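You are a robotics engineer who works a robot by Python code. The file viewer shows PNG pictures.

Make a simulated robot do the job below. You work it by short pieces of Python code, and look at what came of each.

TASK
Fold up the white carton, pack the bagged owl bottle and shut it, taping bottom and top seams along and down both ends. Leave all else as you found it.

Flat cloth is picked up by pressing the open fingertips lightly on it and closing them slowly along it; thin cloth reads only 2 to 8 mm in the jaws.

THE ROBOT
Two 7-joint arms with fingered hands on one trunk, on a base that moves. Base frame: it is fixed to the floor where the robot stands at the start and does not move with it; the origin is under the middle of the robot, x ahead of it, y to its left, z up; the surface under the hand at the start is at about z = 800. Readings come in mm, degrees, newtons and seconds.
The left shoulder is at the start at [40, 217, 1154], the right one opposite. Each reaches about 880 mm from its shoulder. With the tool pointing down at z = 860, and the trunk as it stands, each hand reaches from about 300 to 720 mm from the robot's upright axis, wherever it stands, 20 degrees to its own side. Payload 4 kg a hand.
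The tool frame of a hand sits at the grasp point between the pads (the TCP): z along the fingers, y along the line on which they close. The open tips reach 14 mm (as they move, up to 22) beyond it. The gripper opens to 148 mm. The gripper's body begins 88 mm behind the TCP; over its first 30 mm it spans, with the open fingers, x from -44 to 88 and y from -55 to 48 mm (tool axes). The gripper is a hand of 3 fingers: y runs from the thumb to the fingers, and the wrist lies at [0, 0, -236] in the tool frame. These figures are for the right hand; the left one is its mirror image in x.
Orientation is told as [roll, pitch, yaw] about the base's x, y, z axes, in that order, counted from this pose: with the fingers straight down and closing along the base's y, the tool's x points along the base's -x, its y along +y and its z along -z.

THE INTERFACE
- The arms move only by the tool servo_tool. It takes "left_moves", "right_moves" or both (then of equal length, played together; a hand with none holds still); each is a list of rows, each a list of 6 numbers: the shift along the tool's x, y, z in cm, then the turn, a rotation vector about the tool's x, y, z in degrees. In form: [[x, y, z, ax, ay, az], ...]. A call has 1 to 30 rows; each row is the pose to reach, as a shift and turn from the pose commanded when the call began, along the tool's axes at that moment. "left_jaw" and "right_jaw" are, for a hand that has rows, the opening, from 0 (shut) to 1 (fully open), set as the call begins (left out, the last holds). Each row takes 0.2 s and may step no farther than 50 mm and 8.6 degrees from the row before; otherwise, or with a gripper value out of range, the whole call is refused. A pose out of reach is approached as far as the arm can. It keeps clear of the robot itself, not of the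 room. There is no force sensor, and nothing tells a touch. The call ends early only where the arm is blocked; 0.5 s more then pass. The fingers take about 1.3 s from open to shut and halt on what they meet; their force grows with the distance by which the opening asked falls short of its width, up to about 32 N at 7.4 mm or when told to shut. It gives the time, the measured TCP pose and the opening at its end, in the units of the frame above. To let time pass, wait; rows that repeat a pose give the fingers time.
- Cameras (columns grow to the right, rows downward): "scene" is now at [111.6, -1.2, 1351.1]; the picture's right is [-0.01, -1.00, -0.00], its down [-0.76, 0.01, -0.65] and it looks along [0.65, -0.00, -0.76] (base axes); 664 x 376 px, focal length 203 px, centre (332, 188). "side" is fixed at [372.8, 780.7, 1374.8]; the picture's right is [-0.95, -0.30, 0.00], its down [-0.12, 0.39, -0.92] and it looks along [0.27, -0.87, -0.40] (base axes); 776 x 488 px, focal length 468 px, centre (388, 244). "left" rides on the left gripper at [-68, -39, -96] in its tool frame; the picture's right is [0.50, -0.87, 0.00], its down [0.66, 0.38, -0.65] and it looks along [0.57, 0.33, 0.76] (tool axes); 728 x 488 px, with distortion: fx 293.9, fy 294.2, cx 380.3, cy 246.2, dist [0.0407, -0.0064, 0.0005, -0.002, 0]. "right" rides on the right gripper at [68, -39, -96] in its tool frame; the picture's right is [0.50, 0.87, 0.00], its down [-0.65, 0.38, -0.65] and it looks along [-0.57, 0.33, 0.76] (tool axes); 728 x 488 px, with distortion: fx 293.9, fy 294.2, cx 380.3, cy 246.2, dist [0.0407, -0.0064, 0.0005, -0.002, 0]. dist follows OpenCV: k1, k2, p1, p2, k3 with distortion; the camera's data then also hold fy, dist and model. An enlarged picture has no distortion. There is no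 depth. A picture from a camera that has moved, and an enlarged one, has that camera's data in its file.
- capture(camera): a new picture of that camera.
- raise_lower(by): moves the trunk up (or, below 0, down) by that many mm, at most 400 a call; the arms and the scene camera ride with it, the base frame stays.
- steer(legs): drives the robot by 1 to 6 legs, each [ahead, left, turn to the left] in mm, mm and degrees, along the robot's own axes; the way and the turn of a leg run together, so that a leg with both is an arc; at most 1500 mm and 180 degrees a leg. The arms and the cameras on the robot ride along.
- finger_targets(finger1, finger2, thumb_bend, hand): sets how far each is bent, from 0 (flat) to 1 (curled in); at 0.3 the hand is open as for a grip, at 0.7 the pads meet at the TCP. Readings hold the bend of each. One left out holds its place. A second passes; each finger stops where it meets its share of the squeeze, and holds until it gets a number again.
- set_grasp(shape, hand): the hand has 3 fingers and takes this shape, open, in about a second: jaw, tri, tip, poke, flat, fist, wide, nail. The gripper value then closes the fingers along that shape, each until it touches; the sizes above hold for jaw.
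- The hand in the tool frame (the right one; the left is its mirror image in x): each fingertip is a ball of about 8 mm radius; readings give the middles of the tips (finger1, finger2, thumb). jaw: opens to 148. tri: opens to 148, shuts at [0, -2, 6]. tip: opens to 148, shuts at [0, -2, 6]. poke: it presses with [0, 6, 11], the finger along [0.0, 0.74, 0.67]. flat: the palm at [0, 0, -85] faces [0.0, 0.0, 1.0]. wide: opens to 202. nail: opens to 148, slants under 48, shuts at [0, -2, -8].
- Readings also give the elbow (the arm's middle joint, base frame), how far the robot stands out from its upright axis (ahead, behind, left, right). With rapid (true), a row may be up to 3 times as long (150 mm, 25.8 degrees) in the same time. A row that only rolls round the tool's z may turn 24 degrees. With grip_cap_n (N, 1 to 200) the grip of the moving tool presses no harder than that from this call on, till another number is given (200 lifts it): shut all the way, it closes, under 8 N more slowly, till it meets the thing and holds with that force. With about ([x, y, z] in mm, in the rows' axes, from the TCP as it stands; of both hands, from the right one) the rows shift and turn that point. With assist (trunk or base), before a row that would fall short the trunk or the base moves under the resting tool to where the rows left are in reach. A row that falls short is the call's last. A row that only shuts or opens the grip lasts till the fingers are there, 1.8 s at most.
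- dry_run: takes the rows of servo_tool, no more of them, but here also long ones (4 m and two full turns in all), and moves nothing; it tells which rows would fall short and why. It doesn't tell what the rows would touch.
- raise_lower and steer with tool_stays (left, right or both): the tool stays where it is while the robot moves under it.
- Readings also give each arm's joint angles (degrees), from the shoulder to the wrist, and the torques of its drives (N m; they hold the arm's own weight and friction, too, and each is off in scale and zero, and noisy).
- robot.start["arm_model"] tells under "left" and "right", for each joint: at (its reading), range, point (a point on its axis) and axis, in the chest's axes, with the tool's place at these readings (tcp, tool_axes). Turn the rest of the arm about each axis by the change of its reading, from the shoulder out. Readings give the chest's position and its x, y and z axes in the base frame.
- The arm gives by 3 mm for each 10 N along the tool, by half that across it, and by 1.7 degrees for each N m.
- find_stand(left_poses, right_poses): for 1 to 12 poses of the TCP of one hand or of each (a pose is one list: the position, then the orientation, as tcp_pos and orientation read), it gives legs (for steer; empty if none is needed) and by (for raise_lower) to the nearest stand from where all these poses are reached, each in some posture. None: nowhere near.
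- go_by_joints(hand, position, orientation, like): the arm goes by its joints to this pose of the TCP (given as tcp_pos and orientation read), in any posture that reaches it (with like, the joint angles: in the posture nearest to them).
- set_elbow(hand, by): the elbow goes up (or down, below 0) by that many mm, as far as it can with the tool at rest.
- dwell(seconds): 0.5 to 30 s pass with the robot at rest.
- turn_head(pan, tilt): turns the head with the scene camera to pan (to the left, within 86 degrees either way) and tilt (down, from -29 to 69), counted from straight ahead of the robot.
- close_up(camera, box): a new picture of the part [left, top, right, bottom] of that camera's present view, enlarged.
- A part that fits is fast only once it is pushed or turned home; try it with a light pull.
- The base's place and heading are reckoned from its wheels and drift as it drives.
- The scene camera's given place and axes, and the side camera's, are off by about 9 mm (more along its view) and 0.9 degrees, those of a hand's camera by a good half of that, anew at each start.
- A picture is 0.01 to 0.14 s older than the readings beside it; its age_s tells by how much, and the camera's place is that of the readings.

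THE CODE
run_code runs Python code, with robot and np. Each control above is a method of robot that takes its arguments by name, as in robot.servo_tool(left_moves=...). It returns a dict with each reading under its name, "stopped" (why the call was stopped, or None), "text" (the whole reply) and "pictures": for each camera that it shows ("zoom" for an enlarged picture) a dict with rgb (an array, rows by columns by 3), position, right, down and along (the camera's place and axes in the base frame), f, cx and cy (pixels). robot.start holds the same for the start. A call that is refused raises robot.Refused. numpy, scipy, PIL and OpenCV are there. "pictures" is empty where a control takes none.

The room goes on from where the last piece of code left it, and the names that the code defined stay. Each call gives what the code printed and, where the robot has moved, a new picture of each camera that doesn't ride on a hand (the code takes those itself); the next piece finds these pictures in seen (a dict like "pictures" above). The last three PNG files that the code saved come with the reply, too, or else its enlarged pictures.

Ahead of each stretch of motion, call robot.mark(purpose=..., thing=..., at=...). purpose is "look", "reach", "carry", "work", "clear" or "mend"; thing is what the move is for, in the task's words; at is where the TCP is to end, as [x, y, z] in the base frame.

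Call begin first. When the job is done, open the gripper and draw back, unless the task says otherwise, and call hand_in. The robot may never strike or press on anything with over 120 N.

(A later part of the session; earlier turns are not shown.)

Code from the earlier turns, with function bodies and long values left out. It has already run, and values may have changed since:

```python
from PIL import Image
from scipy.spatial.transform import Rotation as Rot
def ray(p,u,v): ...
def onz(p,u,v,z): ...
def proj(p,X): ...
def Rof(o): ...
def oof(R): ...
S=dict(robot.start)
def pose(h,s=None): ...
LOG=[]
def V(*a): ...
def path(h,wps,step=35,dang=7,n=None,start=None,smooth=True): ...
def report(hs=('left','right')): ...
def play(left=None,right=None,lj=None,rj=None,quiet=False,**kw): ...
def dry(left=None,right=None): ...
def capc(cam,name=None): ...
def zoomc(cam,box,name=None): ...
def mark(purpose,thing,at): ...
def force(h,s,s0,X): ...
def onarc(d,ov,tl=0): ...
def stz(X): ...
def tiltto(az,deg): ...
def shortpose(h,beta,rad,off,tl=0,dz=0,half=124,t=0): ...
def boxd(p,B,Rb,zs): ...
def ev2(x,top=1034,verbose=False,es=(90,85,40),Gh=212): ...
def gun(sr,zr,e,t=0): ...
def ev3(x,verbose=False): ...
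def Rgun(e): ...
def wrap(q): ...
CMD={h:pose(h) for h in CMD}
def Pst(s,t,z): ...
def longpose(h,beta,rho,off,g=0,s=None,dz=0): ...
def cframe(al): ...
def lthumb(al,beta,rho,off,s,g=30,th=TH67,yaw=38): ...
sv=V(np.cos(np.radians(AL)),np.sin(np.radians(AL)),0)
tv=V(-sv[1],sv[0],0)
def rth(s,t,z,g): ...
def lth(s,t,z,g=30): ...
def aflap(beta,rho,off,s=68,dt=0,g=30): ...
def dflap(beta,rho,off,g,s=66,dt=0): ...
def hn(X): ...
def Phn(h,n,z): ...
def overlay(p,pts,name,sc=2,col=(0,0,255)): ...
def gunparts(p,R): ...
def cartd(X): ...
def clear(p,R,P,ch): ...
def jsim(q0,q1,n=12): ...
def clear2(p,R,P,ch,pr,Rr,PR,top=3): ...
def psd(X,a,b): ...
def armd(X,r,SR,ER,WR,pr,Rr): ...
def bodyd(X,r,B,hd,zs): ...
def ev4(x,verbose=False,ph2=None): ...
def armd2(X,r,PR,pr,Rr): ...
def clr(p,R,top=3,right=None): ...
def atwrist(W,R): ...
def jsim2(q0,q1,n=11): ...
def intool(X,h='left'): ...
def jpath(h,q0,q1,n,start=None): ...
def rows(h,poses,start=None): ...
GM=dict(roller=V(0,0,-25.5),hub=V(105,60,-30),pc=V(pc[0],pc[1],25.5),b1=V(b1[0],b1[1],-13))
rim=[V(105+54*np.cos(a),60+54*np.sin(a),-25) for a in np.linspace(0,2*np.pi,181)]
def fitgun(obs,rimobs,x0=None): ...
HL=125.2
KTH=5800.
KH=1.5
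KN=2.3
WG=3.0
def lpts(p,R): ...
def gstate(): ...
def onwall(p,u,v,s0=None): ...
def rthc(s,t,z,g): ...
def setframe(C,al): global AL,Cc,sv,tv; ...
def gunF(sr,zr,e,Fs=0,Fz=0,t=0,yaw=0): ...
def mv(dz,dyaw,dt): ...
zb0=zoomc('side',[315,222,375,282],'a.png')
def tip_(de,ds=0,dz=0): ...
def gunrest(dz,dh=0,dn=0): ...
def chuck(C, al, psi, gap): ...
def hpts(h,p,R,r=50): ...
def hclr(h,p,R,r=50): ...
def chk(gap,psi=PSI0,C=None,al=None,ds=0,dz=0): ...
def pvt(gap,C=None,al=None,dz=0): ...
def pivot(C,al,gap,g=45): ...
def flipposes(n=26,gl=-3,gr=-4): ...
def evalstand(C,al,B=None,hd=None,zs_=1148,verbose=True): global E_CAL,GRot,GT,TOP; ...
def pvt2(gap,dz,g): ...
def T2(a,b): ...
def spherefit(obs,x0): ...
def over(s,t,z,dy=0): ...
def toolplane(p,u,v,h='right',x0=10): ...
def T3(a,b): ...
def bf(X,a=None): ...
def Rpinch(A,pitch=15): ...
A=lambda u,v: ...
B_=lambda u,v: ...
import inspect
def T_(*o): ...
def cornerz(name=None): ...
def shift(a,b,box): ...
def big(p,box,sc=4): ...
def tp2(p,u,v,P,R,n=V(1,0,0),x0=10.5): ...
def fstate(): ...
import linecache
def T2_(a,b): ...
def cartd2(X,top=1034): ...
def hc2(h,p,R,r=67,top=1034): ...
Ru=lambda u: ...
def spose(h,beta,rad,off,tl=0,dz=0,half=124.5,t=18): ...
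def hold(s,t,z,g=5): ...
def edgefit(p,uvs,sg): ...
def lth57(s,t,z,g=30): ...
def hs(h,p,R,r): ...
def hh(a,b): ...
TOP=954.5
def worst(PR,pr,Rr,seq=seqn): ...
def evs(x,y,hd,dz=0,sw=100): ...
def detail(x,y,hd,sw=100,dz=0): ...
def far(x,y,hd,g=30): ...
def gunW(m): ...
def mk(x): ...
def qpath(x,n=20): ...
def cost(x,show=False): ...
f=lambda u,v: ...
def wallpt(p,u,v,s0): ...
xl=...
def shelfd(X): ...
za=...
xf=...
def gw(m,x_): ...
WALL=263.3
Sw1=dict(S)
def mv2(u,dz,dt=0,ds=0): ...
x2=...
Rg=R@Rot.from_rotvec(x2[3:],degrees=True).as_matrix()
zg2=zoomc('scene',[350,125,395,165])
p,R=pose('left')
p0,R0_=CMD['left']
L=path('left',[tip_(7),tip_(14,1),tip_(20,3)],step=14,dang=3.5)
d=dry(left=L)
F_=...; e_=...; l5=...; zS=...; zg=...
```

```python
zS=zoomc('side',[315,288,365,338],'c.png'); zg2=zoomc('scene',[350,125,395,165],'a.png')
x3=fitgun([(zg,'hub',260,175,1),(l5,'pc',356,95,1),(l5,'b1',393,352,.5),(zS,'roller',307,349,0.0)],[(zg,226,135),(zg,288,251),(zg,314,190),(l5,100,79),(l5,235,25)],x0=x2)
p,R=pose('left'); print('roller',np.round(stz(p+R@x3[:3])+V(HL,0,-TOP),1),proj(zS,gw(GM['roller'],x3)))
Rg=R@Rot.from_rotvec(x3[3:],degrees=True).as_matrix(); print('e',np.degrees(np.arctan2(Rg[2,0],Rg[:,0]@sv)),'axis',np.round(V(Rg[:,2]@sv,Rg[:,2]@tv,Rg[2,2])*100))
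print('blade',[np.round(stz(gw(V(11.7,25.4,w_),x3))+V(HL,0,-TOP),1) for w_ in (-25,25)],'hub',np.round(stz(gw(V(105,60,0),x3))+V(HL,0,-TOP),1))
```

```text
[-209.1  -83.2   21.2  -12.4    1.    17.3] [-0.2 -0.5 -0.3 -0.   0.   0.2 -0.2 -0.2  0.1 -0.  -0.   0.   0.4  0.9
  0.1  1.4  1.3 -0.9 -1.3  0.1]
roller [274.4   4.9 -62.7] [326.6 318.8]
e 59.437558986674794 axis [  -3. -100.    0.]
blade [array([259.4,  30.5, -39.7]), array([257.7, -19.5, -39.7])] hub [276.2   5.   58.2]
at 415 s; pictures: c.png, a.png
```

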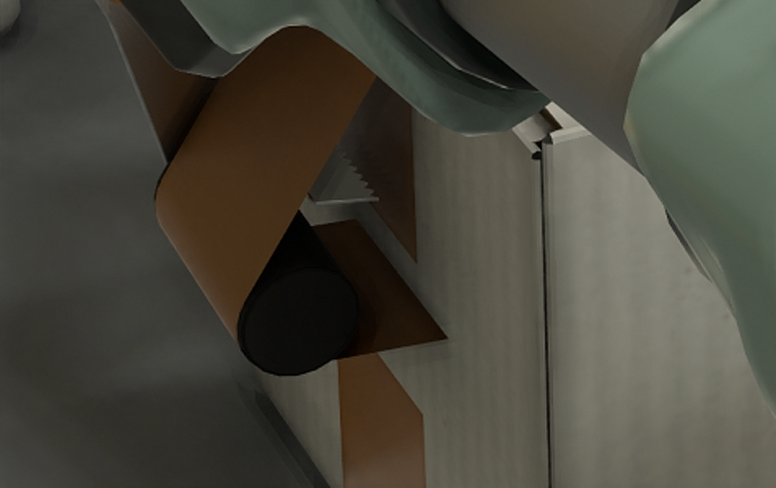

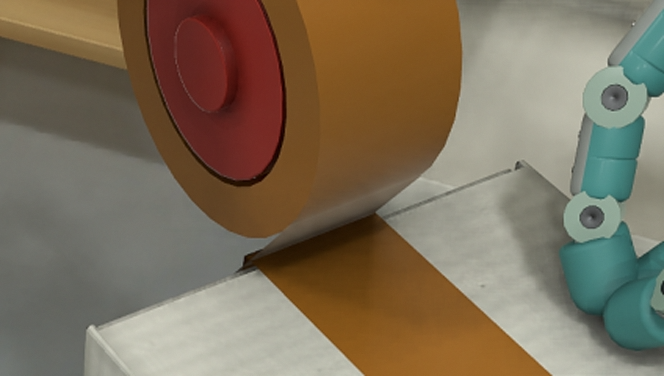

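```python
for s0 in (125,126.1,127.5): print(s0,[wallpt(zS,u,v,s0) for u,v in [(416,263),(411,110),(423,414),(540,155),(378,353)]])
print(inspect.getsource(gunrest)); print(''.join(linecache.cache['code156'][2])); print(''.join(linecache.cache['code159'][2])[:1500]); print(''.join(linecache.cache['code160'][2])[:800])
```

```text
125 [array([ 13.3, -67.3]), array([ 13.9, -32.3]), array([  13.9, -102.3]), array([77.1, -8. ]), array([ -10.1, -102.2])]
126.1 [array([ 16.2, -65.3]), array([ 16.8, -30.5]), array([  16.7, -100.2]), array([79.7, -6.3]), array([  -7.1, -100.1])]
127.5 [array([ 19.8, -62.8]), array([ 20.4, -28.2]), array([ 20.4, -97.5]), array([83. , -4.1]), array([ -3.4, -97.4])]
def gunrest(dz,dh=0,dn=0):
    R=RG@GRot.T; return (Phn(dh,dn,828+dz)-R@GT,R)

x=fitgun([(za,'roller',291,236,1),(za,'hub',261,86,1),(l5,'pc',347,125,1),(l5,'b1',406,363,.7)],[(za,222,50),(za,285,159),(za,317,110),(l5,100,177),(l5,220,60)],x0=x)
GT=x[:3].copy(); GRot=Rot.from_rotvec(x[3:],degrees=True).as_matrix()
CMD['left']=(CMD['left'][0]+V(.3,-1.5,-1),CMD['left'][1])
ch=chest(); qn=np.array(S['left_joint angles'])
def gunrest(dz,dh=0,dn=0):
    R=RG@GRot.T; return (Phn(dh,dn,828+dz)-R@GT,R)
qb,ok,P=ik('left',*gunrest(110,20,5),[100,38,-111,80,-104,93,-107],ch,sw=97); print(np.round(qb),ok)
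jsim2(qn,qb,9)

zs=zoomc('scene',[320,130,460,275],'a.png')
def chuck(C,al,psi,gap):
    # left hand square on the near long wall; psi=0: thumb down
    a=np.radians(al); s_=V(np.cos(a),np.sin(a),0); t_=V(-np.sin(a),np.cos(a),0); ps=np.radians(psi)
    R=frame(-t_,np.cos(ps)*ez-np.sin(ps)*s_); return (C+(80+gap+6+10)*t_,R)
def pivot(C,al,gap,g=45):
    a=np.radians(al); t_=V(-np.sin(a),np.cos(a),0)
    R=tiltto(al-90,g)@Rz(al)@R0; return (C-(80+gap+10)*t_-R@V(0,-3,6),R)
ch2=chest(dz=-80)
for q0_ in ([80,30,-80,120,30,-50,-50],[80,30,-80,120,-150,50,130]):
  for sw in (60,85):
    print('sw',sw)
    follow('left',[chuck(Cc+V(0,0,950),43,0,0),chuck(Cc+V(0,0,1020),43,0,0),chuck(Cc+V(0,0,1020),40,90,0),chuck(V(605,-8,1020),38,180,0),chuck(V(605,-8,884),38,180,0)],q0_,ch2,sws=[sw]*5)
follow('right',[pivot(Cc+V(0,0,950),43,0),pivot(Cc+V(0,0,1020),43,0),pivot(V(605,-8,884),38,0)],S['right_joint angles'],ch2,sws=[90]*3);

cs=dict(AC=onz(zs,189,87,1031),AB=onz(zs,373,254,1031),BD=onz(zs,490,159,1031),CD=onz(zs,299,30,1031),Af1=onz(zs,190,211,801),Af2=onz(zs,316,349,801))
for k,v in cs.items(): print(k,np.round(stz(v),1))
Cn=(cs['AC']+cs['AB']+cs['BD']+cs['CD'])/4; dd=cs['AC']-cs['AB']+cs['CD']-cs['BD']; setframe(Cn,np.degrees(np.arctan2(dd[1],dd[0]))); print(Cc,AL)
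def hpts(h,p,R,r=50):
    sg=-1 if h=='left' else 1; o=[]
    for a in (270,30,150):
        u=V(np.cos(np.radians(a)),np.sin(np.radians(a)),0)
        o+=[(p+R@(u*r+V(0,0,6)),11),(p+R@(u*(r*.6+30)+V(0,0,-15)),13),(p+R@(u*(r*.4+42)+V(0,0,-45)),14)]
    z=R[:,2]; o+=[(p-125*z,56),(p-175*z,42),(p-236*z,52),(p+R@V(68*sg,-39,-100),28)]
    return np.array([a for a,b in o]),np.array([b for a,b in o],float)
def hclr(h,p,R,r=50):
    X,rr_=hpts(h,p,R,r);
at 415 s; pictures: none, as the robot has not moved
```

```python
p0,R0_=CMD['left']
w=[(p0+22*sv+V(0,0,3),R0_),(p0+46*sv+V(0,0,3),R0_),(p0+68*sv+V(0,0,25)+8*tv,R0_),(p0+72*sv+V(0,0,50)+25*tv,R0_)]
L=path('left',w,step=16); print(len(L))
d=dry(left=L)
if 'every row is in reach' in d['text']:
    mark('clear','tape gun',L[-1][0])
    play(left=L); gstate()
    zS=zoomc('side',[230,190,400,370],'a.png'); zg=zoomc('scene',[315,70,415,190],'b.png'); l5=capc('left','c.png')
```

```text
9
every row is in reach
left fingertips at the last pose, as now bent (base frame): [[780.0, 182.0, 1130.0], [816.0, 215.0, 1195.0], [812.0, 222.0, 1137.0]]
left tcp [ 807.8  223.3 1141.1] err [-0.7  0.3  0.6] rot err [ 0.   0.3 -0.1] gap 36.1 J [106, 27, -114, 74, 27, 15, 30] elbow [ 365.  456. 1227.]
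roller (rigid) sr,t,zr [292.9  18.7  14.1] e 46.7 tips [[-42.8, 29.1, 5.5], [41.4, 38.4, 4.1], [0.3, 1.1, 2.0]] dy 9.3
at 417 s; pictures: scene, side, a.png, b.png, c.png
```

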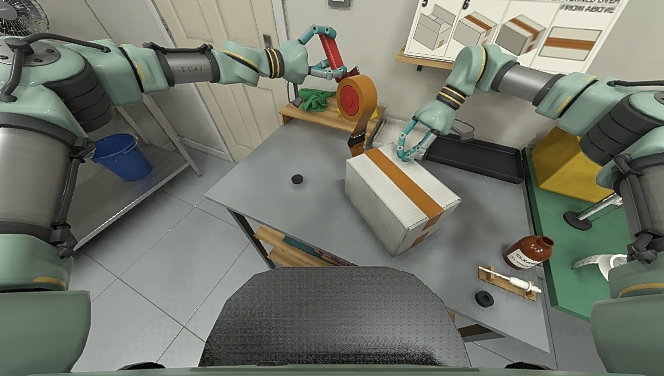

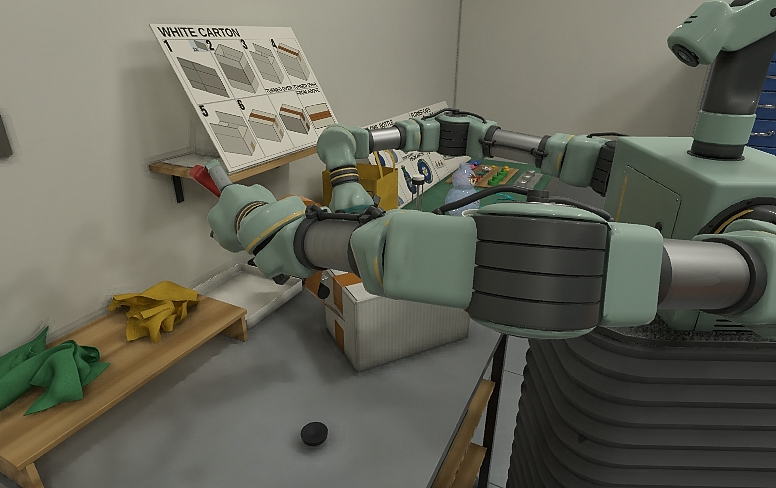

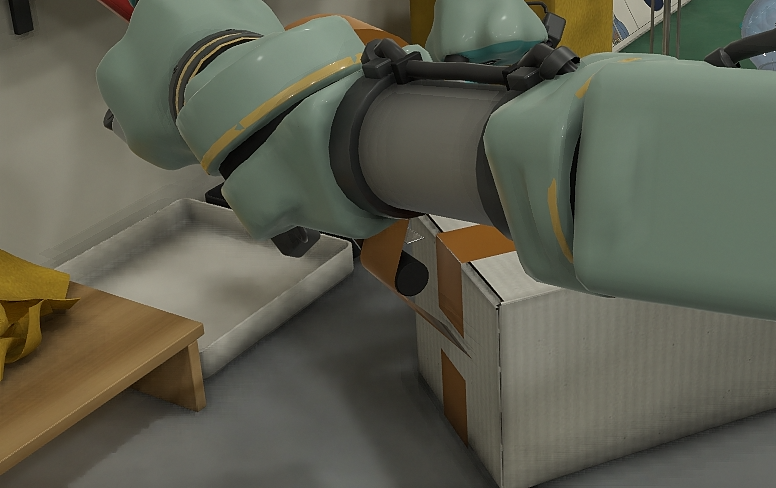

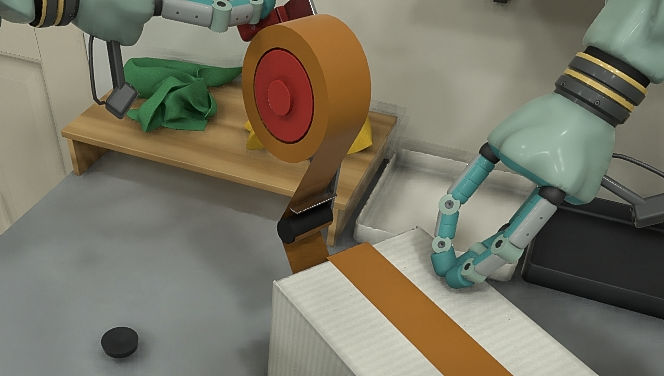

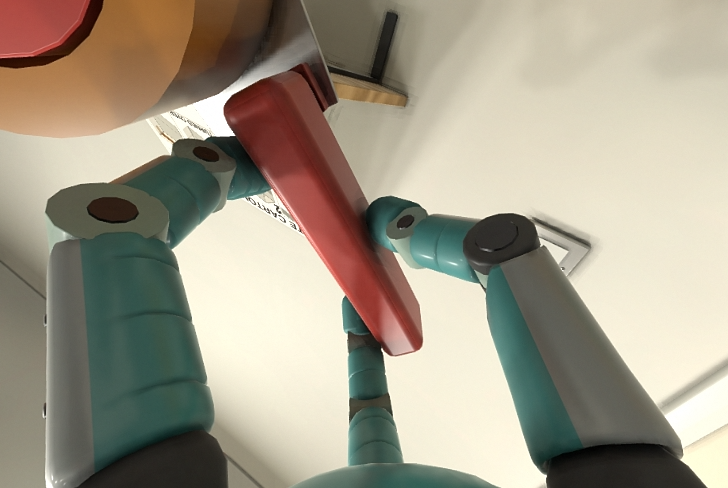

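```python
zS2=zoomc('side',[300,268,370,338],'a.png')
x4=fitgun([(zg,'roller',286,231,1),(zg,'hub',277,97,1),(zS,'roller',412,278,.5),(l5,'pc',338,102,1),(l5,'b1',402,354,.5)],[(zg,242,75),(zg,290,162),(zg,314,110),(l5,60,136),(l5,190,55)],x0=xf)
p,R=pose('left'); print('roller',np.round(stz(p+R@x4[:3])+V(HL,0,-TOP),1))
Rg=R@Rot.from_rotvec(x4[3:],degrees=True).as_matrix(); print('e',np.degrees(np.arctan2(Rg[2,0],Rg[:,0]@sv)),'axis',np.round(V(Rg[:,2]@sv,Rg[:,2]@tv,Rg[2,2])*100))
print('old x2 (bottom cut):'); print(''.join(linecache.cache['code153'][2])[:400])
for i,L_ in enumerate(LOG):
    if 't' in L_ and 209<L_['t']<217: print(i,L_['t'],L_['left_tcp_pos'],L_['left_orientation'],L_['left_fingertips'])
print('now'); 
for L_ in LOG[-5:]: print(L_['t'],L_['left_tcp_pos'],L_['left_orientation'],L_['left_fingertips'])
Image.fromarray(zb0['rgb']).save('b.png')
```

```text
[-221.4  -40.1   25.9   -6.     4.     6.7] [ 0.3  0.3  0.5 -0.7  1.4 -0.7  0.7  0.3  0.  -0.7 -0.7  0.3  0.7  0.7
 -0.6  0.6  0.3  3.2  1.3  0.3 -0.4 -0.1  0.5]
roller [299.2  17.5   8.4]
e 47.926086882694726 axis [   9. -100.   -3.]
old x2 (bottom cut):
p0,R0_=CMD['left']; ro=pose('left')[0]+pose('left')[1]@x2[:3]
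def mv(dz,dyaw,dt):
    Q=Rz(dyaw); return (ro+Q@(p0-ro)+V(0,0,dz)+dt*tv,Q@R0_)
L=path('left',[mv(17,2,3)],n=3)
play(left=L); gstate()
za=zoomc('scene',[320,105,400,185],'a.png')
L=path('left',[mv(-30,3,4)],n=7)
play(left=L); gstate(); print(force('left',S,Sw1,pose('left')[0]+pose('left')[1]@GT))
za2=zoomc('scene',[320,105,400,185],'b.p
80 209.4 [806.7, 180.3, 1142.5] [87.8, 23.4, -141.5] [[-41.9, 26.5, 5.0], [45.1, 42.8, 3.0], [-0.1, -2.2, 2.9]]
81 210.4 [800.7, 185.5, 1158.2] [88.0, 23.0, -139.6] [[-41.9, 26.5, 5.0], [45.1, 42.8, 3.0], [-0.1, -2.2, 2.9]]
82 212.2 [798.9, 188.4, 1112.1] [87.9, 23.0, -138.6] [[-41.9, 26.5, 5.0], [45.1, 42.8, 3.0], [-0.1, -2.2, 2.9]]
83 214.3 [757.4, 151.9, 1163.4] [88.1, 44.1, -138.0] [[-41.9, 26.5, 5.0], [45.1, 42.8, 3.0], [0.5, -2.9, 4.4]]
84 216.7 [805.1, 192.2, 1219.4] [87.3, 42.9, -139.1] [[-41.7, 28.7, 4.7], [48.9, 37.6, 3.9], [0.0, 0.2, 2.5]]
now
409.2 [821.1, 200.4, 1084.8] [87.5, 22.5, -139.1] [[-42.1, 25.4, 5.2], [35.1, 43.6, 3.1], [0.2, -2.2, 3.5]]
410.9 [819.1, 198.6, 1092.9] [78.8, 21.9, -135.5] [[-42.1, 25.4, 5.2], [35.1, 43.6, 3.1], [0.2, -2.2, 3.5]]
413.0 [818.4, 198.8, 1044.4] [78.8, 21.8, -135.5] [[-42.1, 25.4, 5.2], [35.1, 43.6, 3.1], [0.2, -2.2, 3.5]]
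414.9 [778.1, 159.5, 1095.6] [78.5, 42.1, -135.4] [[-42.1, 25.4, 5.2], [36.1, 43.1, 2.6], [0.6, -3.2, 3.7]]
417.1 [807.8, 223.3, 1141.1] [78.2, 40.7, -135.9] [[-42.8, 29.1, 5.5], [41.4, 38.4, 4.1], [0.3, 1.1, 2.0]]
at 417 s; pictures: a.png, b.png
```

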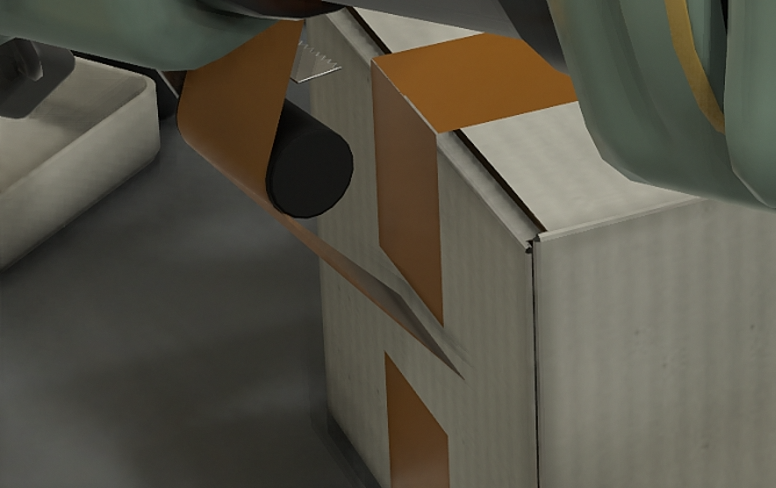

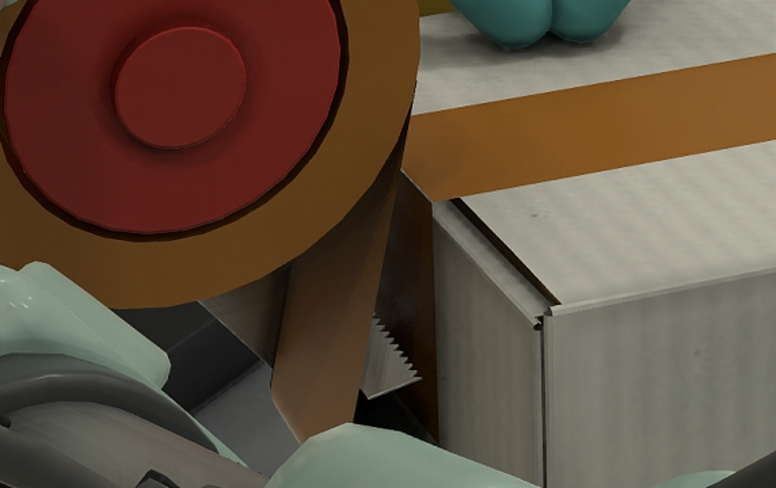

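```python
zg3=zoomc('scene',[340,112,385,160]); 
def ing(pic,u,v,w0,x_,PR=None):
    p_,R_=PR or pose('left'); G=R_@Rot.from_rotvec(x_[3:],degrees=True).as_matrix(); O=p_+R_@x_[:3]
    o,d=ray(pic,u,v); o=G.T@(o-O); d=G.T@d; return np.round(o+d*(w0-o[2])/d[2],1)
pts=[gw(V(h_,n_,26.5),x4) for h_,n_ in [(11.7,25.4),(43,57),(0,0),(20,20),(30,30),(40,40),(50,50),(60,60)]]
overlay(zg3,pts,'a.png',col=(0,255,0))
Lp=[L_ for L_ in LOG if 402.5<L_.get('t',0)<404][-1]
print([ing(za,*f(u,v),26.5,xl,pose('left',Lp)) for u,v in [(709,400),(716,340),(727,260),(738,182),(720,322)]])
print([ing(za,*f(u,v),-24,xl,pose('left',Lp)) for u,v in [(533,403),(502,378),(478,415),(587,172)]])
```

```text
[array([-2.8, 15.2, 26.5]), array([ 9.6, 24.6, 26.5]), array([25.2, 37.1, 26.5]), array([39.6, 48.8, 26.5]), array([13. , 28. , 26.5])]
[array([ 10.8,  28. , -24. ]), array([ 17.9,  18.9, -24. ]), array([ 11.9,   4. , -24. ]), array([ 50.2,  73.8, -24. ])]
at 417 s; pictures: a.png
```

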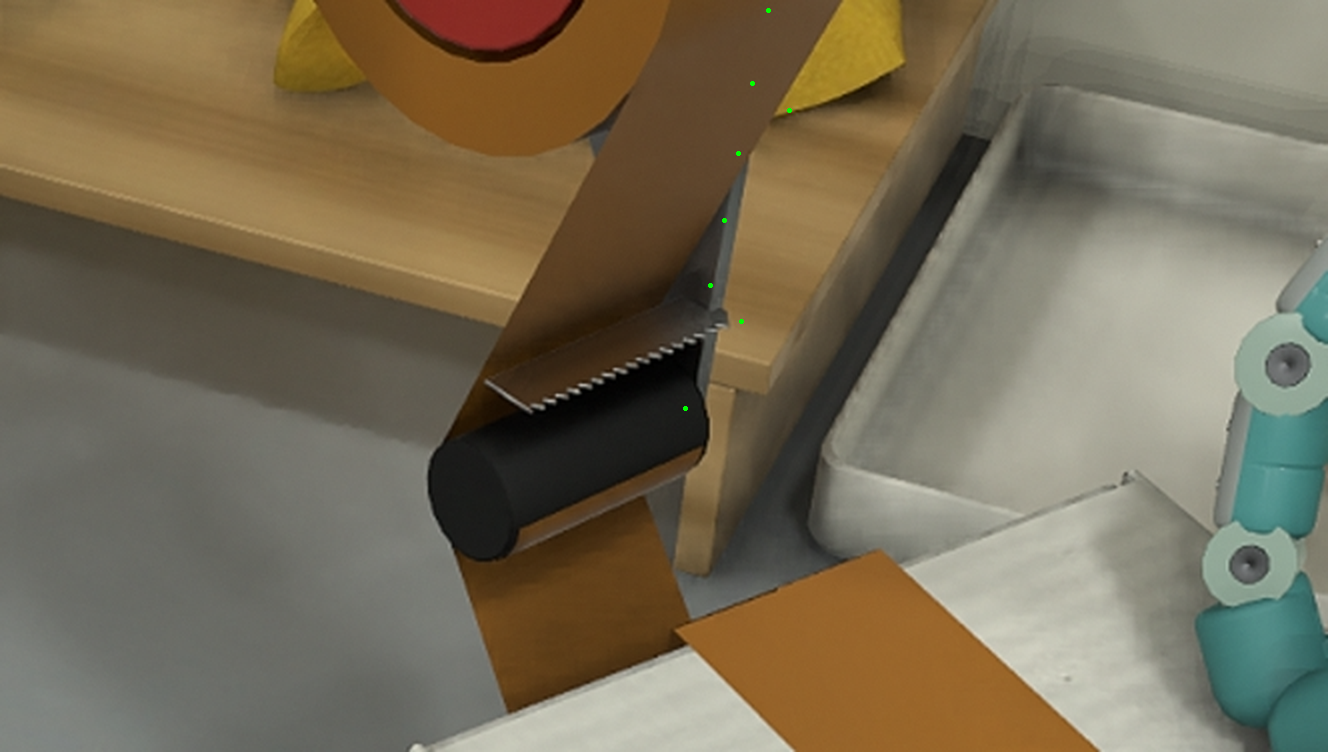

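```python
import linecache, inspect
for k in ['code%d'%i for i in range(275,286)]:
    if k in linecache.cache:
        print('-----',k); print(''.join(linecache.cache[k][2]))
zb=zoomc('side',[270,230,400,360],'a.png'); l5=capc('left','b.png'); sc=capc('scene','c.png')
```

```text
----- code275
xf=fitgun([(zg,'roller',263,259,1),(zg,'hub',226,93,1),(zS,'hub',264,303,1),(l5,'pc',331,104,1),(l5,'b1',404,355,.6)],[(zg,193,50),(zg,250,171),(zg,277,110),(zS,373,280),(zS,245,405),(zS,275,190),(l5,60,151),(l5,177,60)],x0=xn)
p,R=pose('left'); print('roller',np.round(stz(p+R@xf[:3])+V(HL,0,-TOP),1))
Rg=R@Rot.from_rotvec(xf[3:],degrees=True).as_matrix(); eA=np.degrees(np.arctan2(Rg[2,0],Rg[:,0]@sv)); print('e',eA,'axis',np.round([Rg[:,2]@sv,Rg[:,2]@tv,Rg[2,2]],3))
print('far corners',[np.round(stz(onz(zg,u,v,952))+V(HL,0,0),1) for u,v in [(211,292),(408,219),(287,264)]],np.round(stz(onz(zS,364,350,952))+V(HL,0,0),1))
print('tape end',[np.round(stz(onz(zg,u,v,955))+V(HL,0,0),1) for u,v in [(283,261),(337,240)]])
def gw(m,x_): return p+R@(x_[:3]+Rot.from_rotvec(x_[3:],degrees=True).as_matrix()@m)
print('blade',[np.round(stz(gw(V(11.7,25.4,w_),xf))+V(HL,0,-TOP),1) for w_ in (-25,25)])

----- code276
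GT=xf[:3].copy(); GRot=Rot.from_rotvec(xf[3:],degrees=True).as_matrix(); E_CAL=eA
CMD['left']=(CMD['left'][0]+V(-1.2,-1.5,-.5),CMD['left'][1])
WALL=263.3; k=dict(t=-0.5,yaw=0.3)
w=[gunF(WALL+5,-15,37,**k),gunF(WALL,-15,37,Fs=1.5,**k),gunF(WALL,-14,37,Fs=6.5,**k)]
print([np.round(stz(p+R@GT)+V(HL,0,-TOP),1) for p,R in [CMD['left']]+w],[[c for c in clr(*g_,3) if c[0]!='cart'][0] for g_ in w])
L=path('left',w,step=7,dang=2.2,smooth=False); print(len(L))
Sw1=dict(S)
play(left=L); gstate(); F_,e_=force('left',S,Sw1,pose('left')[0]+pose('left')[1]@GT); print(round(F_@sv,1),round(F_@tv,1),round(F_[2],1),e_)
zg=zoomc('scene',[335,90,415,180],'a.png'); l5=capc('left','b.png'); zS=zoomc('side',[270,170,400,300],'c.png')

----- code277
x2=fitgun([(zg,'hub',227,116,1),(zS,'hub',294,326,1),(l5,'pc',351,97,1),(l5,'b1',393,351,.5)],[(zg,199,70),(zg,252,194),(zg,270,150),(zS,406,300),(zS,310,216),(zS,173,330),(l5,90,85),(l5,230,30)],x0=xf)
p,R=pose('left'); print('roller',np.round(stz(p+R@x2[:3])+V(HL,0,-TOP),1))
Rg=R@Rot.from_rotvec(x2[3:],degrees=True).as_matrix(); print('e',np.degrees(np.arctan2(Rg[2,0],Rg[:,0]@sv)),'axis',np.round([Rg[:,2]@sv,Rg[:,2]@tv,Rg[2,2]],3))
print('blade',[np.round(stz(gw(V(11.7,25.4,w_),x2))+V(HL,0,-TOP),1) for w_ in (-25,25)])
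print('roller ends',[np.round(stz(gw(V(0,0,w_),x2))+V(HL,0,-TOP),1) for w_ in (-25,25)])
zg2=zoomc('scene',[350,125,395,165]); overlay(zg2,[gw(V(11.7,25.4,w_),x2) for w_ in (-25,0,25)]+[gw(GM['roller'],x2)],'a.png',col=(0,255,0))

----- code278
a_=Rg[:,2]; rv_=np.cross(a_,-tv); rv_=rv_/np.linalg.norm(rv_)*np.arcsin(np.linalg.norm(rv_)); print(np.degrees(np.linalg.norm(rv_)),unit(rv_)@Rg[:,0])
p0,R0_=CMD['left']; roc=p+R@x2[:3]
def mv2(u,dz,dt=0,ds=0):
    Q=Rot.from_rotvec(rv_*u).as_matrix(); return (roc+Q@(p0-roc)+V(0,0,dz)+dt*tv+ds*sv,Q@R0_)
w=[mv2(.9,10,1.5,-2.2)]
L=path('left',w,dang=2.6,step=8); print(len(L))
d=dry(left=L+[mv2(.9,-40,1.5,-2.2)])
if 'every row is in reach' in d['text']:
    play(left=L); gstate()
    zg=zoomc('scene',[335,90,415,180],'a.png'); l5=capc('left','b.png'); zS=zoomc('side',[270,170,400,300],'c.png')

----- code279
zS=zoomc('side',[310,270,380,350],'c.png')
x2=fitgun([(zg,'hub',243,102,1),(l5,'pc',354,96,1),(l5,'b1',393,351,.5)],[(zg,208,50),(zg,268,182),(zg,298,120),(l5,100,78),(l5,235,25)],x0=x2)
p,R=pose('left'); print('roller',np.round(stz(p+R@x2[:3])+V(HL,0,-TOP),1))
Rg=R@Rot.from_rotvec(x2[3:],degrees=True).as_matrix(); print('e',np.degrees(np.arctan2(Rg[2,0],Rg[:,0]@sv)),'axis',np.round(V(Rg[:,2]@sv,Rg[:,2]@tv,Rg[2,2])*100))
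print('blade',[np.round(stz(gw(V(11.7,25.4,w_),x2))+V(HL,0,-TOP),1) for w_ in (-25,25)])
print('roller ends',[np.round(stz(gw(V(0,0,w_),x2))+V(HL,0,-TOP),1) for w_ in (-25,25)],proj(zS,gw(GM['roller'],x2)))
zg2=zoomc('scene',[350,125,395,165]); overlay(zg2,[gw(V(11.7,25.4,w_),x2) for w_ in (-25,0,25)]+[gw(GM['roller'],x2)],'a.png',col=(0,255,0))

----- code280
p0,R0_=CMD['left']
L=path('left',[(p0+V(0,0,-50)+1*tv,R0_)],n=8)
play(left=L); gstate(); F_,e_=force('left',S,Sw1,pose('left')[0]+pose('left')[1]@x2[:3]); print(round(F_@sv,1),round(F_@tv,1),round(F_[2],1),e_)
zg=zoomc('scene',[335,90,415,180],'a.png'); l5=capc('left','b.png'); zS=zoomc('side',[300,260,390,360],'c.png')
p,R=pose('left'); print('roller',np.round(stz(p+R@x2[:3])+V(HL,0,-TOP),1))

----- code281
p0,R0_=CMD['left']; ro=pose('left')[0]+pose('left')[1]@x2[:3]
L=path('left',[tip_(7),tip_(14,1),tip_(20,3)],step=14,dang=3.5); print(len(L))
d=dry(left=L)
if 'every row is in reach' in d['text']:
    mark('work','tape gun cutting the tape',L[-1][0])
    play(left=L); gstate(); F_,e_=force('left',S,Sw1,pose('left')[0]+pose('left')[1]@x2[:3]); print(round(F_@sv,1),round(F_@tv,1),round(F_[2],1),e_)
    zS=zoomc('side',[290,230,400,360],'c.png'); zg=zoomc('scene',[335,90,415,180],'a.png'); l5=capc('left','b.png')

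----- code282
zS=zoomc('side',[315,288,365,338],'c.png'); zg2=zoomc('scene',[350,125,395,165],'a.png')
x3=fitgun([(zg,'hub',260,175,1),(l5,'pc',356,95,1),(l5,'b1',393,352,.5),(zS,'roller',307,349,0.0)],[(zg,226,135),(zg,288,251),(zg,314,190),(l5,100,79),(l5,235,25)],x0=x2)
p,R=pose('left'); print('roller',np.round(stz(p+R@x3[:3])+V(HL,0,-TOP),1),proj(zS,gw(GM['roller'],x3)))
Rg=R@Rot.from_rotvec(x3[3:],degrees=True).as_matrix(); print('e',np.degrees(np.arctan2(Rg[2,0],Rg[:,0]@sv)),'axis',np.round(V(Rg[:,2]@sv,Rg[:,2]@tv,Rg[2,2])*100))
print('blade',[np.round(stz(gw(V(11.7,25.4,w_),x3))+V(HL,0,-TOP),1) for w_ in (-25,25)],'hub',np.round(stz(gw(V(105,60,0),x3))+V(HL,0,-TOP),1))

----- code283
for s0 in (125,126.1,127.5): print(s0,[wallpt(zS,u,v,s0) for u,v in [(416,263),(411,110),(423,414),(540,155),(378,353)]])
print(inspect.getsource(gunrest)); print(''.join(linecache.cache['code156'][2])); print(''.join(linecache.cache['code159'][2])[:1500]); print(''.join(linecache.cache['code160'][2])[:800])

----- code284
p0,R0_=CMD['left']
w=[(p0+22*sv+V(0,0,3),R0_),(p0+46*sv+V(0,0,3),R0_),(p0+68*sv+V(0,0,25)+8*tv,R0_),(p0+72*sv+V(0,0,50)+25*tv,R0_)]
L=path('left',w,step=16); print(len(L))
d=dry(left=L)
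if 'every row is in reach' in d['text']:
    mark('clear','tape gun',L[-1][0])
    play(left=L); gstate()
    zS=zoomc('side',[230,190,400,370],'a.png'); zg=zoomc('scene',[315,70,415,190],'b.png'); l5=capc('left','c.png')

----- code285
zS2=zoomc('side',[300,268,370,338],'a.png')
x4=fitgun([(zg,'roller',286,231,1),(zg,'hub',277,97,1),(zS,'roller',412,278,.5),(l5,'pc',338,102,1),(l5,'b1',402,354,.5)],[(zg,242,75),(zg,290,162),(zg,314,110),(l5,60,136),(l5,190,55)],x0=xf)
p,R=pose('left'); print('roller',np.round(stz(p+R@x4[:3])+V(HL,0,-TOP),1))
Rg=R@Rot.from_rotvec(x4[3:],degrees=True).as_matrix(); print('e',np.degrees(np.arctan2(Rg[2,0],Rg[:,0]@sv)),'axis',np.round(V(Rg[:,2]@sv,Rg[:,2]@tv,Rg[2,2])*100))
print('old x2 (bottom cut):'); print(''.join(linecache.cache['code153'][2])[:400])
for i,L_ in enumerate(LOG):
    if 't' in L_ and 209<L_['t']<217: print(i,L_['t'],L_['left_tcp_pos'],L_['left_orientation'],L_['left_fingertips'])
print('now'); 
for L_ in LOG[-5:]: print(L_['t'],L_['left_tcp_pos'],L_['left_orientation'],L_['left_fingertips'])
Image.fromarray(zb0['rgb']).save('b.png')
at 417 s; pictures: a.png, b.png, c.png
```

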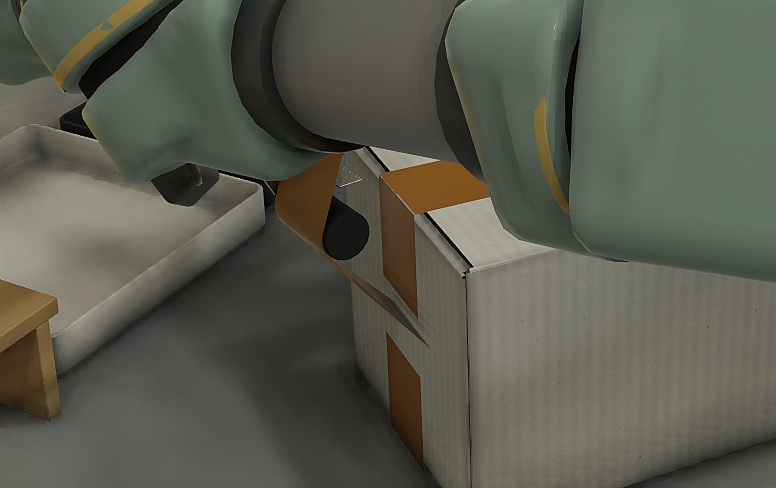

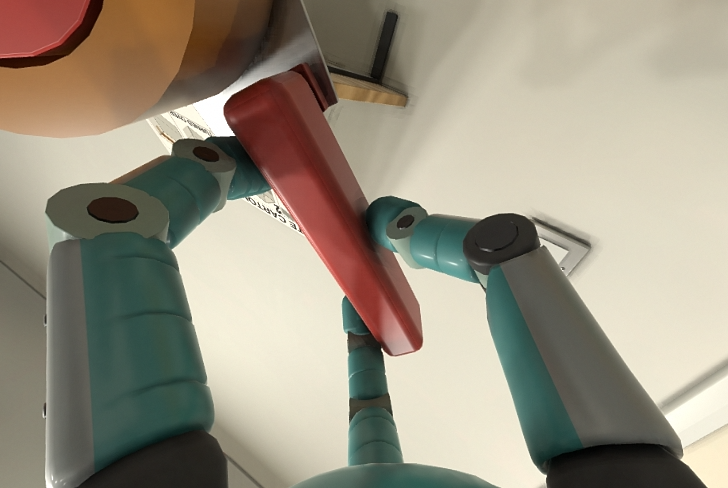

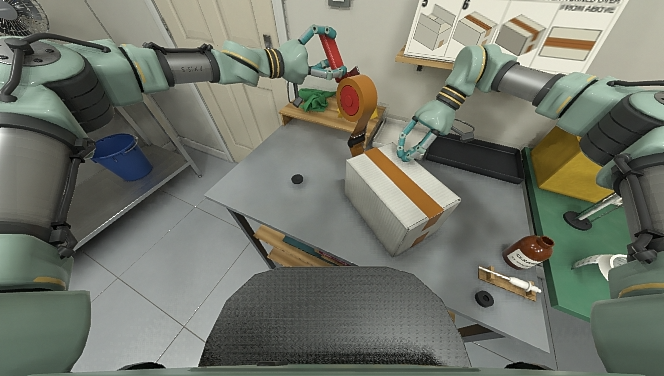

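```python
print('xf',np.round(xf,1),'x2',np.round(x2,1),'x3',np.round(x3,1),'x4',np.round(x4,1)); report()
GT=x4[:3].copy(); GRot=Rot.from_rotvec(x4[3:],degrees=True).as_matrix(); E_CAL=47.9
print('KH,KN,KTH,WG',KH,KN,KTH,WG)
def desc(pR,x_):
    p_,R_=pR; Rg=R_@Rot.from_rotvec(x_[3:],degrees=True).as_matrix()
    return (np.round(stz(p_+R_@x_[:3])+V(HL,0,-TOP),1).tolist(), round(float(np.degrees(np.arctan2(Rg[2,0],Rg[:,0]@sv))),1), np.round(V(Rg[:,2]@sv,Rg[:,2]@tv,Rg[2,2]),2).tolist())
# p0,R0_ of the failed attempt were overwritten; rebuild from LOG
for i,L_ in enumerate(LOG[-8:]): print(L_['t'],L_['left_tcp_pos'],L_['left_orientation'],L_['left_fingertips'])
k=dict(t=-0.5,yaw=0.3)
for g_ in [gunF(WALL+5,-42,37,**k),gunF(WALL,-42,37,Fs=1.5,**k),gunF(WALL,-41,37,Fs=6.5,**k)]:
    print(np.round(g_[0],1),np.round(oof(g_[1]),1),'free',desc(g_,x4),'loaded',desc(g_,x2))
```

```text
xf [-222.6  -32.    23.1   -0.5    4.6    5.2] x2 [-211.4  -79.5   25.6  -13.1    1.9   17.1] x3 [-209.1  -83.2   21.2  -12.4    1.    17.3] x4 [-221.4  -40.1   25.9   -6.     4.     6.7]
left tcp [ 807.8  223.3 1141.1] err [-0.7  0.3  0.6] rot err [ 0.   0.3 -0.1] gap 36.1 J [106, 27, -114, 74, 27, 15, 30] elbow [ 365.  456. 1227.]
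right tcp [691.3 -32.7 965. ] err [ 1.3 -2.2 12.3] rot err [ 1.   0.3 -0.2] gap 0.2 J [96, 40, -96, 70, -88, 106, 57] elbow [ 559. -302. 1173.]
KH,KN,KTH,WG 1.5 2.3 5800.0 3.0
401.1 [765.9, 139.7, 1144.9] [86.6, 55.9, -144.6] [[-41.7, 41.1, 3.8], [44.6, 31.2, 4.6], [-1.1, 4.0, 1.0]]
403.1 [793.3, 172.6, 1134.4] [87.2, 52.2, -142.2] [[-41.0, 42.5, 3.7], [45.6, 30.6, 4.9], [-1.1, 4.0, 1.0]]
406.6 [835.5, 213.8, 1081.3] [90.9, 31.7, -139.8] [[-46.1, 32.8, 4.6], [41.2, 38.1, 5.2], [0.1, 1.7, 0.5]]
409.2 [821.1, 200.4, 1084.8] [87.5, 22.5, -139.1] [[-42.1, 25.4, 5.2], [35.1, 43.6, 3.1], [0.2, -2.2, 3.5]]
410.9 [819.1, 198.6, 1092.9] [78.8, 21.9, -135.5] [[-42.1, 25.4, 5.2], [35.1, 43.6, 3.1], [0.2, -2.2, 3.5]]
413.0 [818.4, 198.8, 1044.4] [78.8, 21.8, -135.5] [[-42.1, 25.4, 5.2], [35.1, 43.6, 3.1], [0.2, -2.2, 3.5]]
414.9 [778.1, 159.5, 1095.6] [78.5, 42.1, -135.4] [[-42.1, 25.4, 5.2], [36.1, 43.1, 2.6], [0.6, -3.2, 3.7]]
417.1 [807.8, 223.3, 1141.1] [78.2, 40.7, -135.9] [[-42.8, 29.1, 5.5], [41.4, 38.4, 4.1], [0.3, 1.1, 2.0]]
[ 825.5  206.9 1060.8] [  81.7   29.6 -138.6] free ([267.3, -0.5, -41.0], 36.6, [0.01, -1.0, -0.0]) loaded ([295.6, 3.6, -69.9], 46.7, [-0.11, -0.99, 0.07])
[ 820.9  202.4 1060.2] [  81.9   27.2 -138.5] free ([254.8, -0.5, -34.2], 34.2, [0.01, -1.0, 0.0]) loaded ([281.9, 3.5, -64.3], 44.3, [-0.11, -0.99, 0.08])
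[ 817.4  198.9 1059.6] [  82.5   19.3 -138.3] free ([232.1, -0.5, -8.7], 26.2, [0.01, -1.0, 0.0]) loaded ([254.8, 3.5, -42.3], 36.3, [-0.09, -0.99, 0.09])
at 417 s; pictures: none, as the robot has not moved
```

```python
CMD['left']=(CMD['left'][0]+V(-.5,.2,.4),CMD['left'][1])
Pfin=(V(818.4,198.8,1061.0),Rof([78.8,21.8,-135.5]))
print('final loaded',desc(Pfin,x2),'free',desc(Pfin,x4))
k=dict(t=-0.5,yaw=0.3)
w1=[gunF(WALL+20,-25,41,t=5,yaw=.3),gunF(WALL+5,-44,37,**k)]
L1=path('left',w1,step=16,dang=4)
L2=path('left',[Pfin],step=6,dang=2.2,start=w1[-1])
print(len(L1),len(L2),[[c for c in clr(*g_,3) if c[0]!='cart'][0] for g_ in w1+[Pfin]])
d=dry(left=L1+L2)
if 'every row is in reach' in d['text']:
    mark('mend','tape gun back onto the tape to cut it',Pfin[0])
    Sw1=dict(S)
    play(left=L1+L2); gstate(); F_,e_=force('left',S,Sw1,pose('left')[0]+pose('left')[1]@x2[:3]); print(round(F_@sv,1),round(F_@tv,1),round(F_[2],1),e_)
    zg=zoomc('scene',[335,90,415,180],'a.png'); l5=capc('left','b.png'); zS=zoomc('side',[300,260,390,360],'c.png')
```

```text
final loaded ([262.9, -0.5, -49.0], 38.9, [-0.03, -1.0, 0.03]) free ([239.1, -8.0, -16.9], 29.0, [0.08, -1.0, -0.06])
8 7 [('hand', 56), ('hand', 47), ('hand', 17)]
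every row is in reach
left fingertips at the last pose, as now bent (base frame): [[790.0, 156.0, 1070.0], [844.0, 208.0, 1109.0], [820.0, 197.0, 1061.0]]
left tcp [ 820.8  200.7 1060.7] err [ 2.4  1.9 -0.3] rot err [ 0.9 -0.7 -0.1] gap 35.2 J [98, 23, -116, 68, 33, 21, 35] elbow [ 386.  436. 1183.]
roller (rigid) sr,t,zr [244.5  -7.6 -20.9] e 30.1 tips [[-43.0, 24.1, 4.8], [36.9, 41.5, 2.8], [0.1, -2.2, 4.6]] dy 17.4
3.6 1.2 0.2 [0.07, -0.08, -0.28, -0.07, 0.07, 0.05, -0.04]
at 421 s; pictures: scene, side, a.png, b.png, c.png
```

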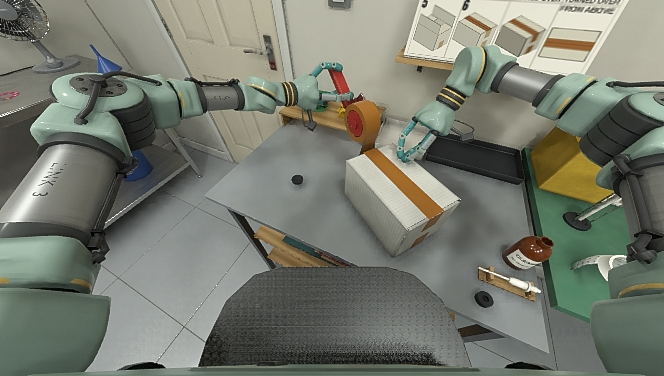

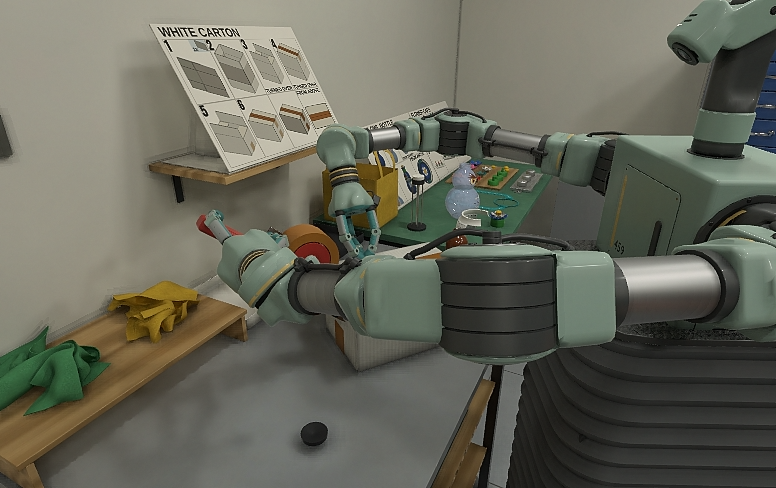

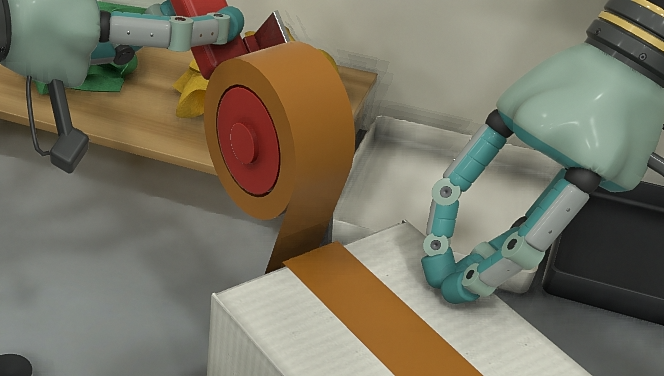

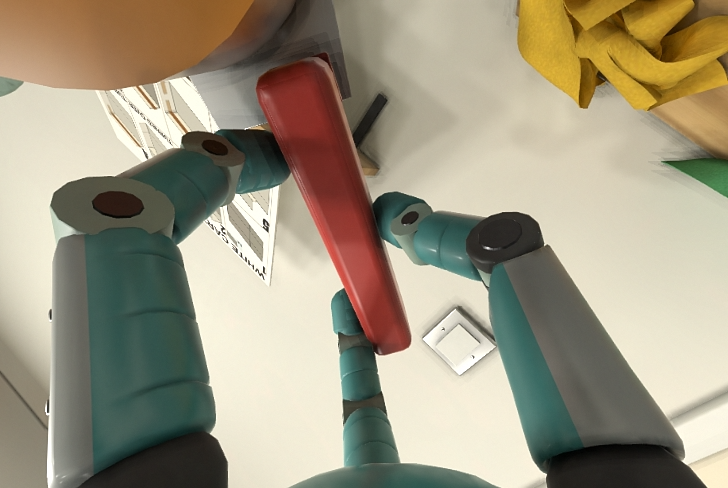

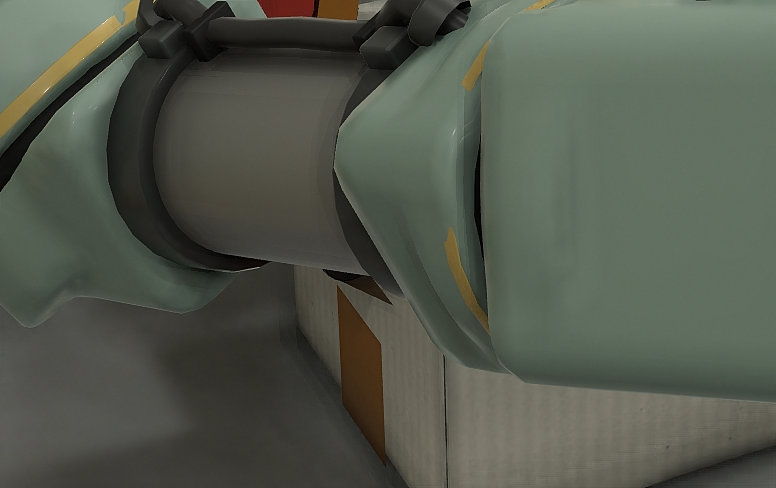

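```python
im=Image.fromarray(l5['rgb']).crop((240,30,420,150)).resize((900,600),Image.LANCZOS); im.save('b.png')
x5=fitgun([(zg,'hub',240,143,1),(l5,'pc',350,97,1),(l5,'b1',395,352,.5)],[(zg,208,90),(zg,266,219),(zg,293,165),(l5,100,88),(l5,235,35)],x0=x2)
p,R=pose('left'); print(desc((p,R),x5))
print('blade',[np.round(stz(gw(V(11.7,25.4,w_),x5))+V(HL,0,-TOP),1) for w_ in (-25,25)])
print('roller ends',[np.round(stz(gw(V(0,0,w_),x5))+V(HL,0,-TOP),1) for w_ in (-25,25)],[proj(zS,gw(V(0,0,w_),x5)) for w_ in (-25,25)])
print('far corners',[np.round(stz(onz(zg,u,v,952))+V(HL,0,0),1) for u,v in [(213,293),(408,221)]])
overlay(zg,[gw(m,x5) for m in rim[::3]]+[gw(GM['hub'],x5)],'a.png',col=(0,255,0))
zS2=zoomc('side',[325,300,365,340],'c.png')
```

```text
[-213.7  -72.8   26.6  -12.4    2.3   15.3] [-0.2 -0.3 -0.4  0.2  0.2 -0.  -0.1 -0.1  0.1  0.7  0.4  0.3  1.2  0.3
 -1.3 -0.6  0.3]
([264.2, -2.2, -47.5], 38.3, [-0.02, -1.0, 0.02])
blade [array([258. ,  23.5, -20.9]), array([257.3, -26.5, -19.8])]
roller ends [array([264.6,  22.8, -48.1]), array([263.8, -27.2, -46.9])] [array([350.3, 246.7]), array([305.6, 183.9])]
far corners [array([253.,  82., 952.]), array([250.5, -84.1, 952. ])]
at 421 s; pictures: b.png, a.png, c.png
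```

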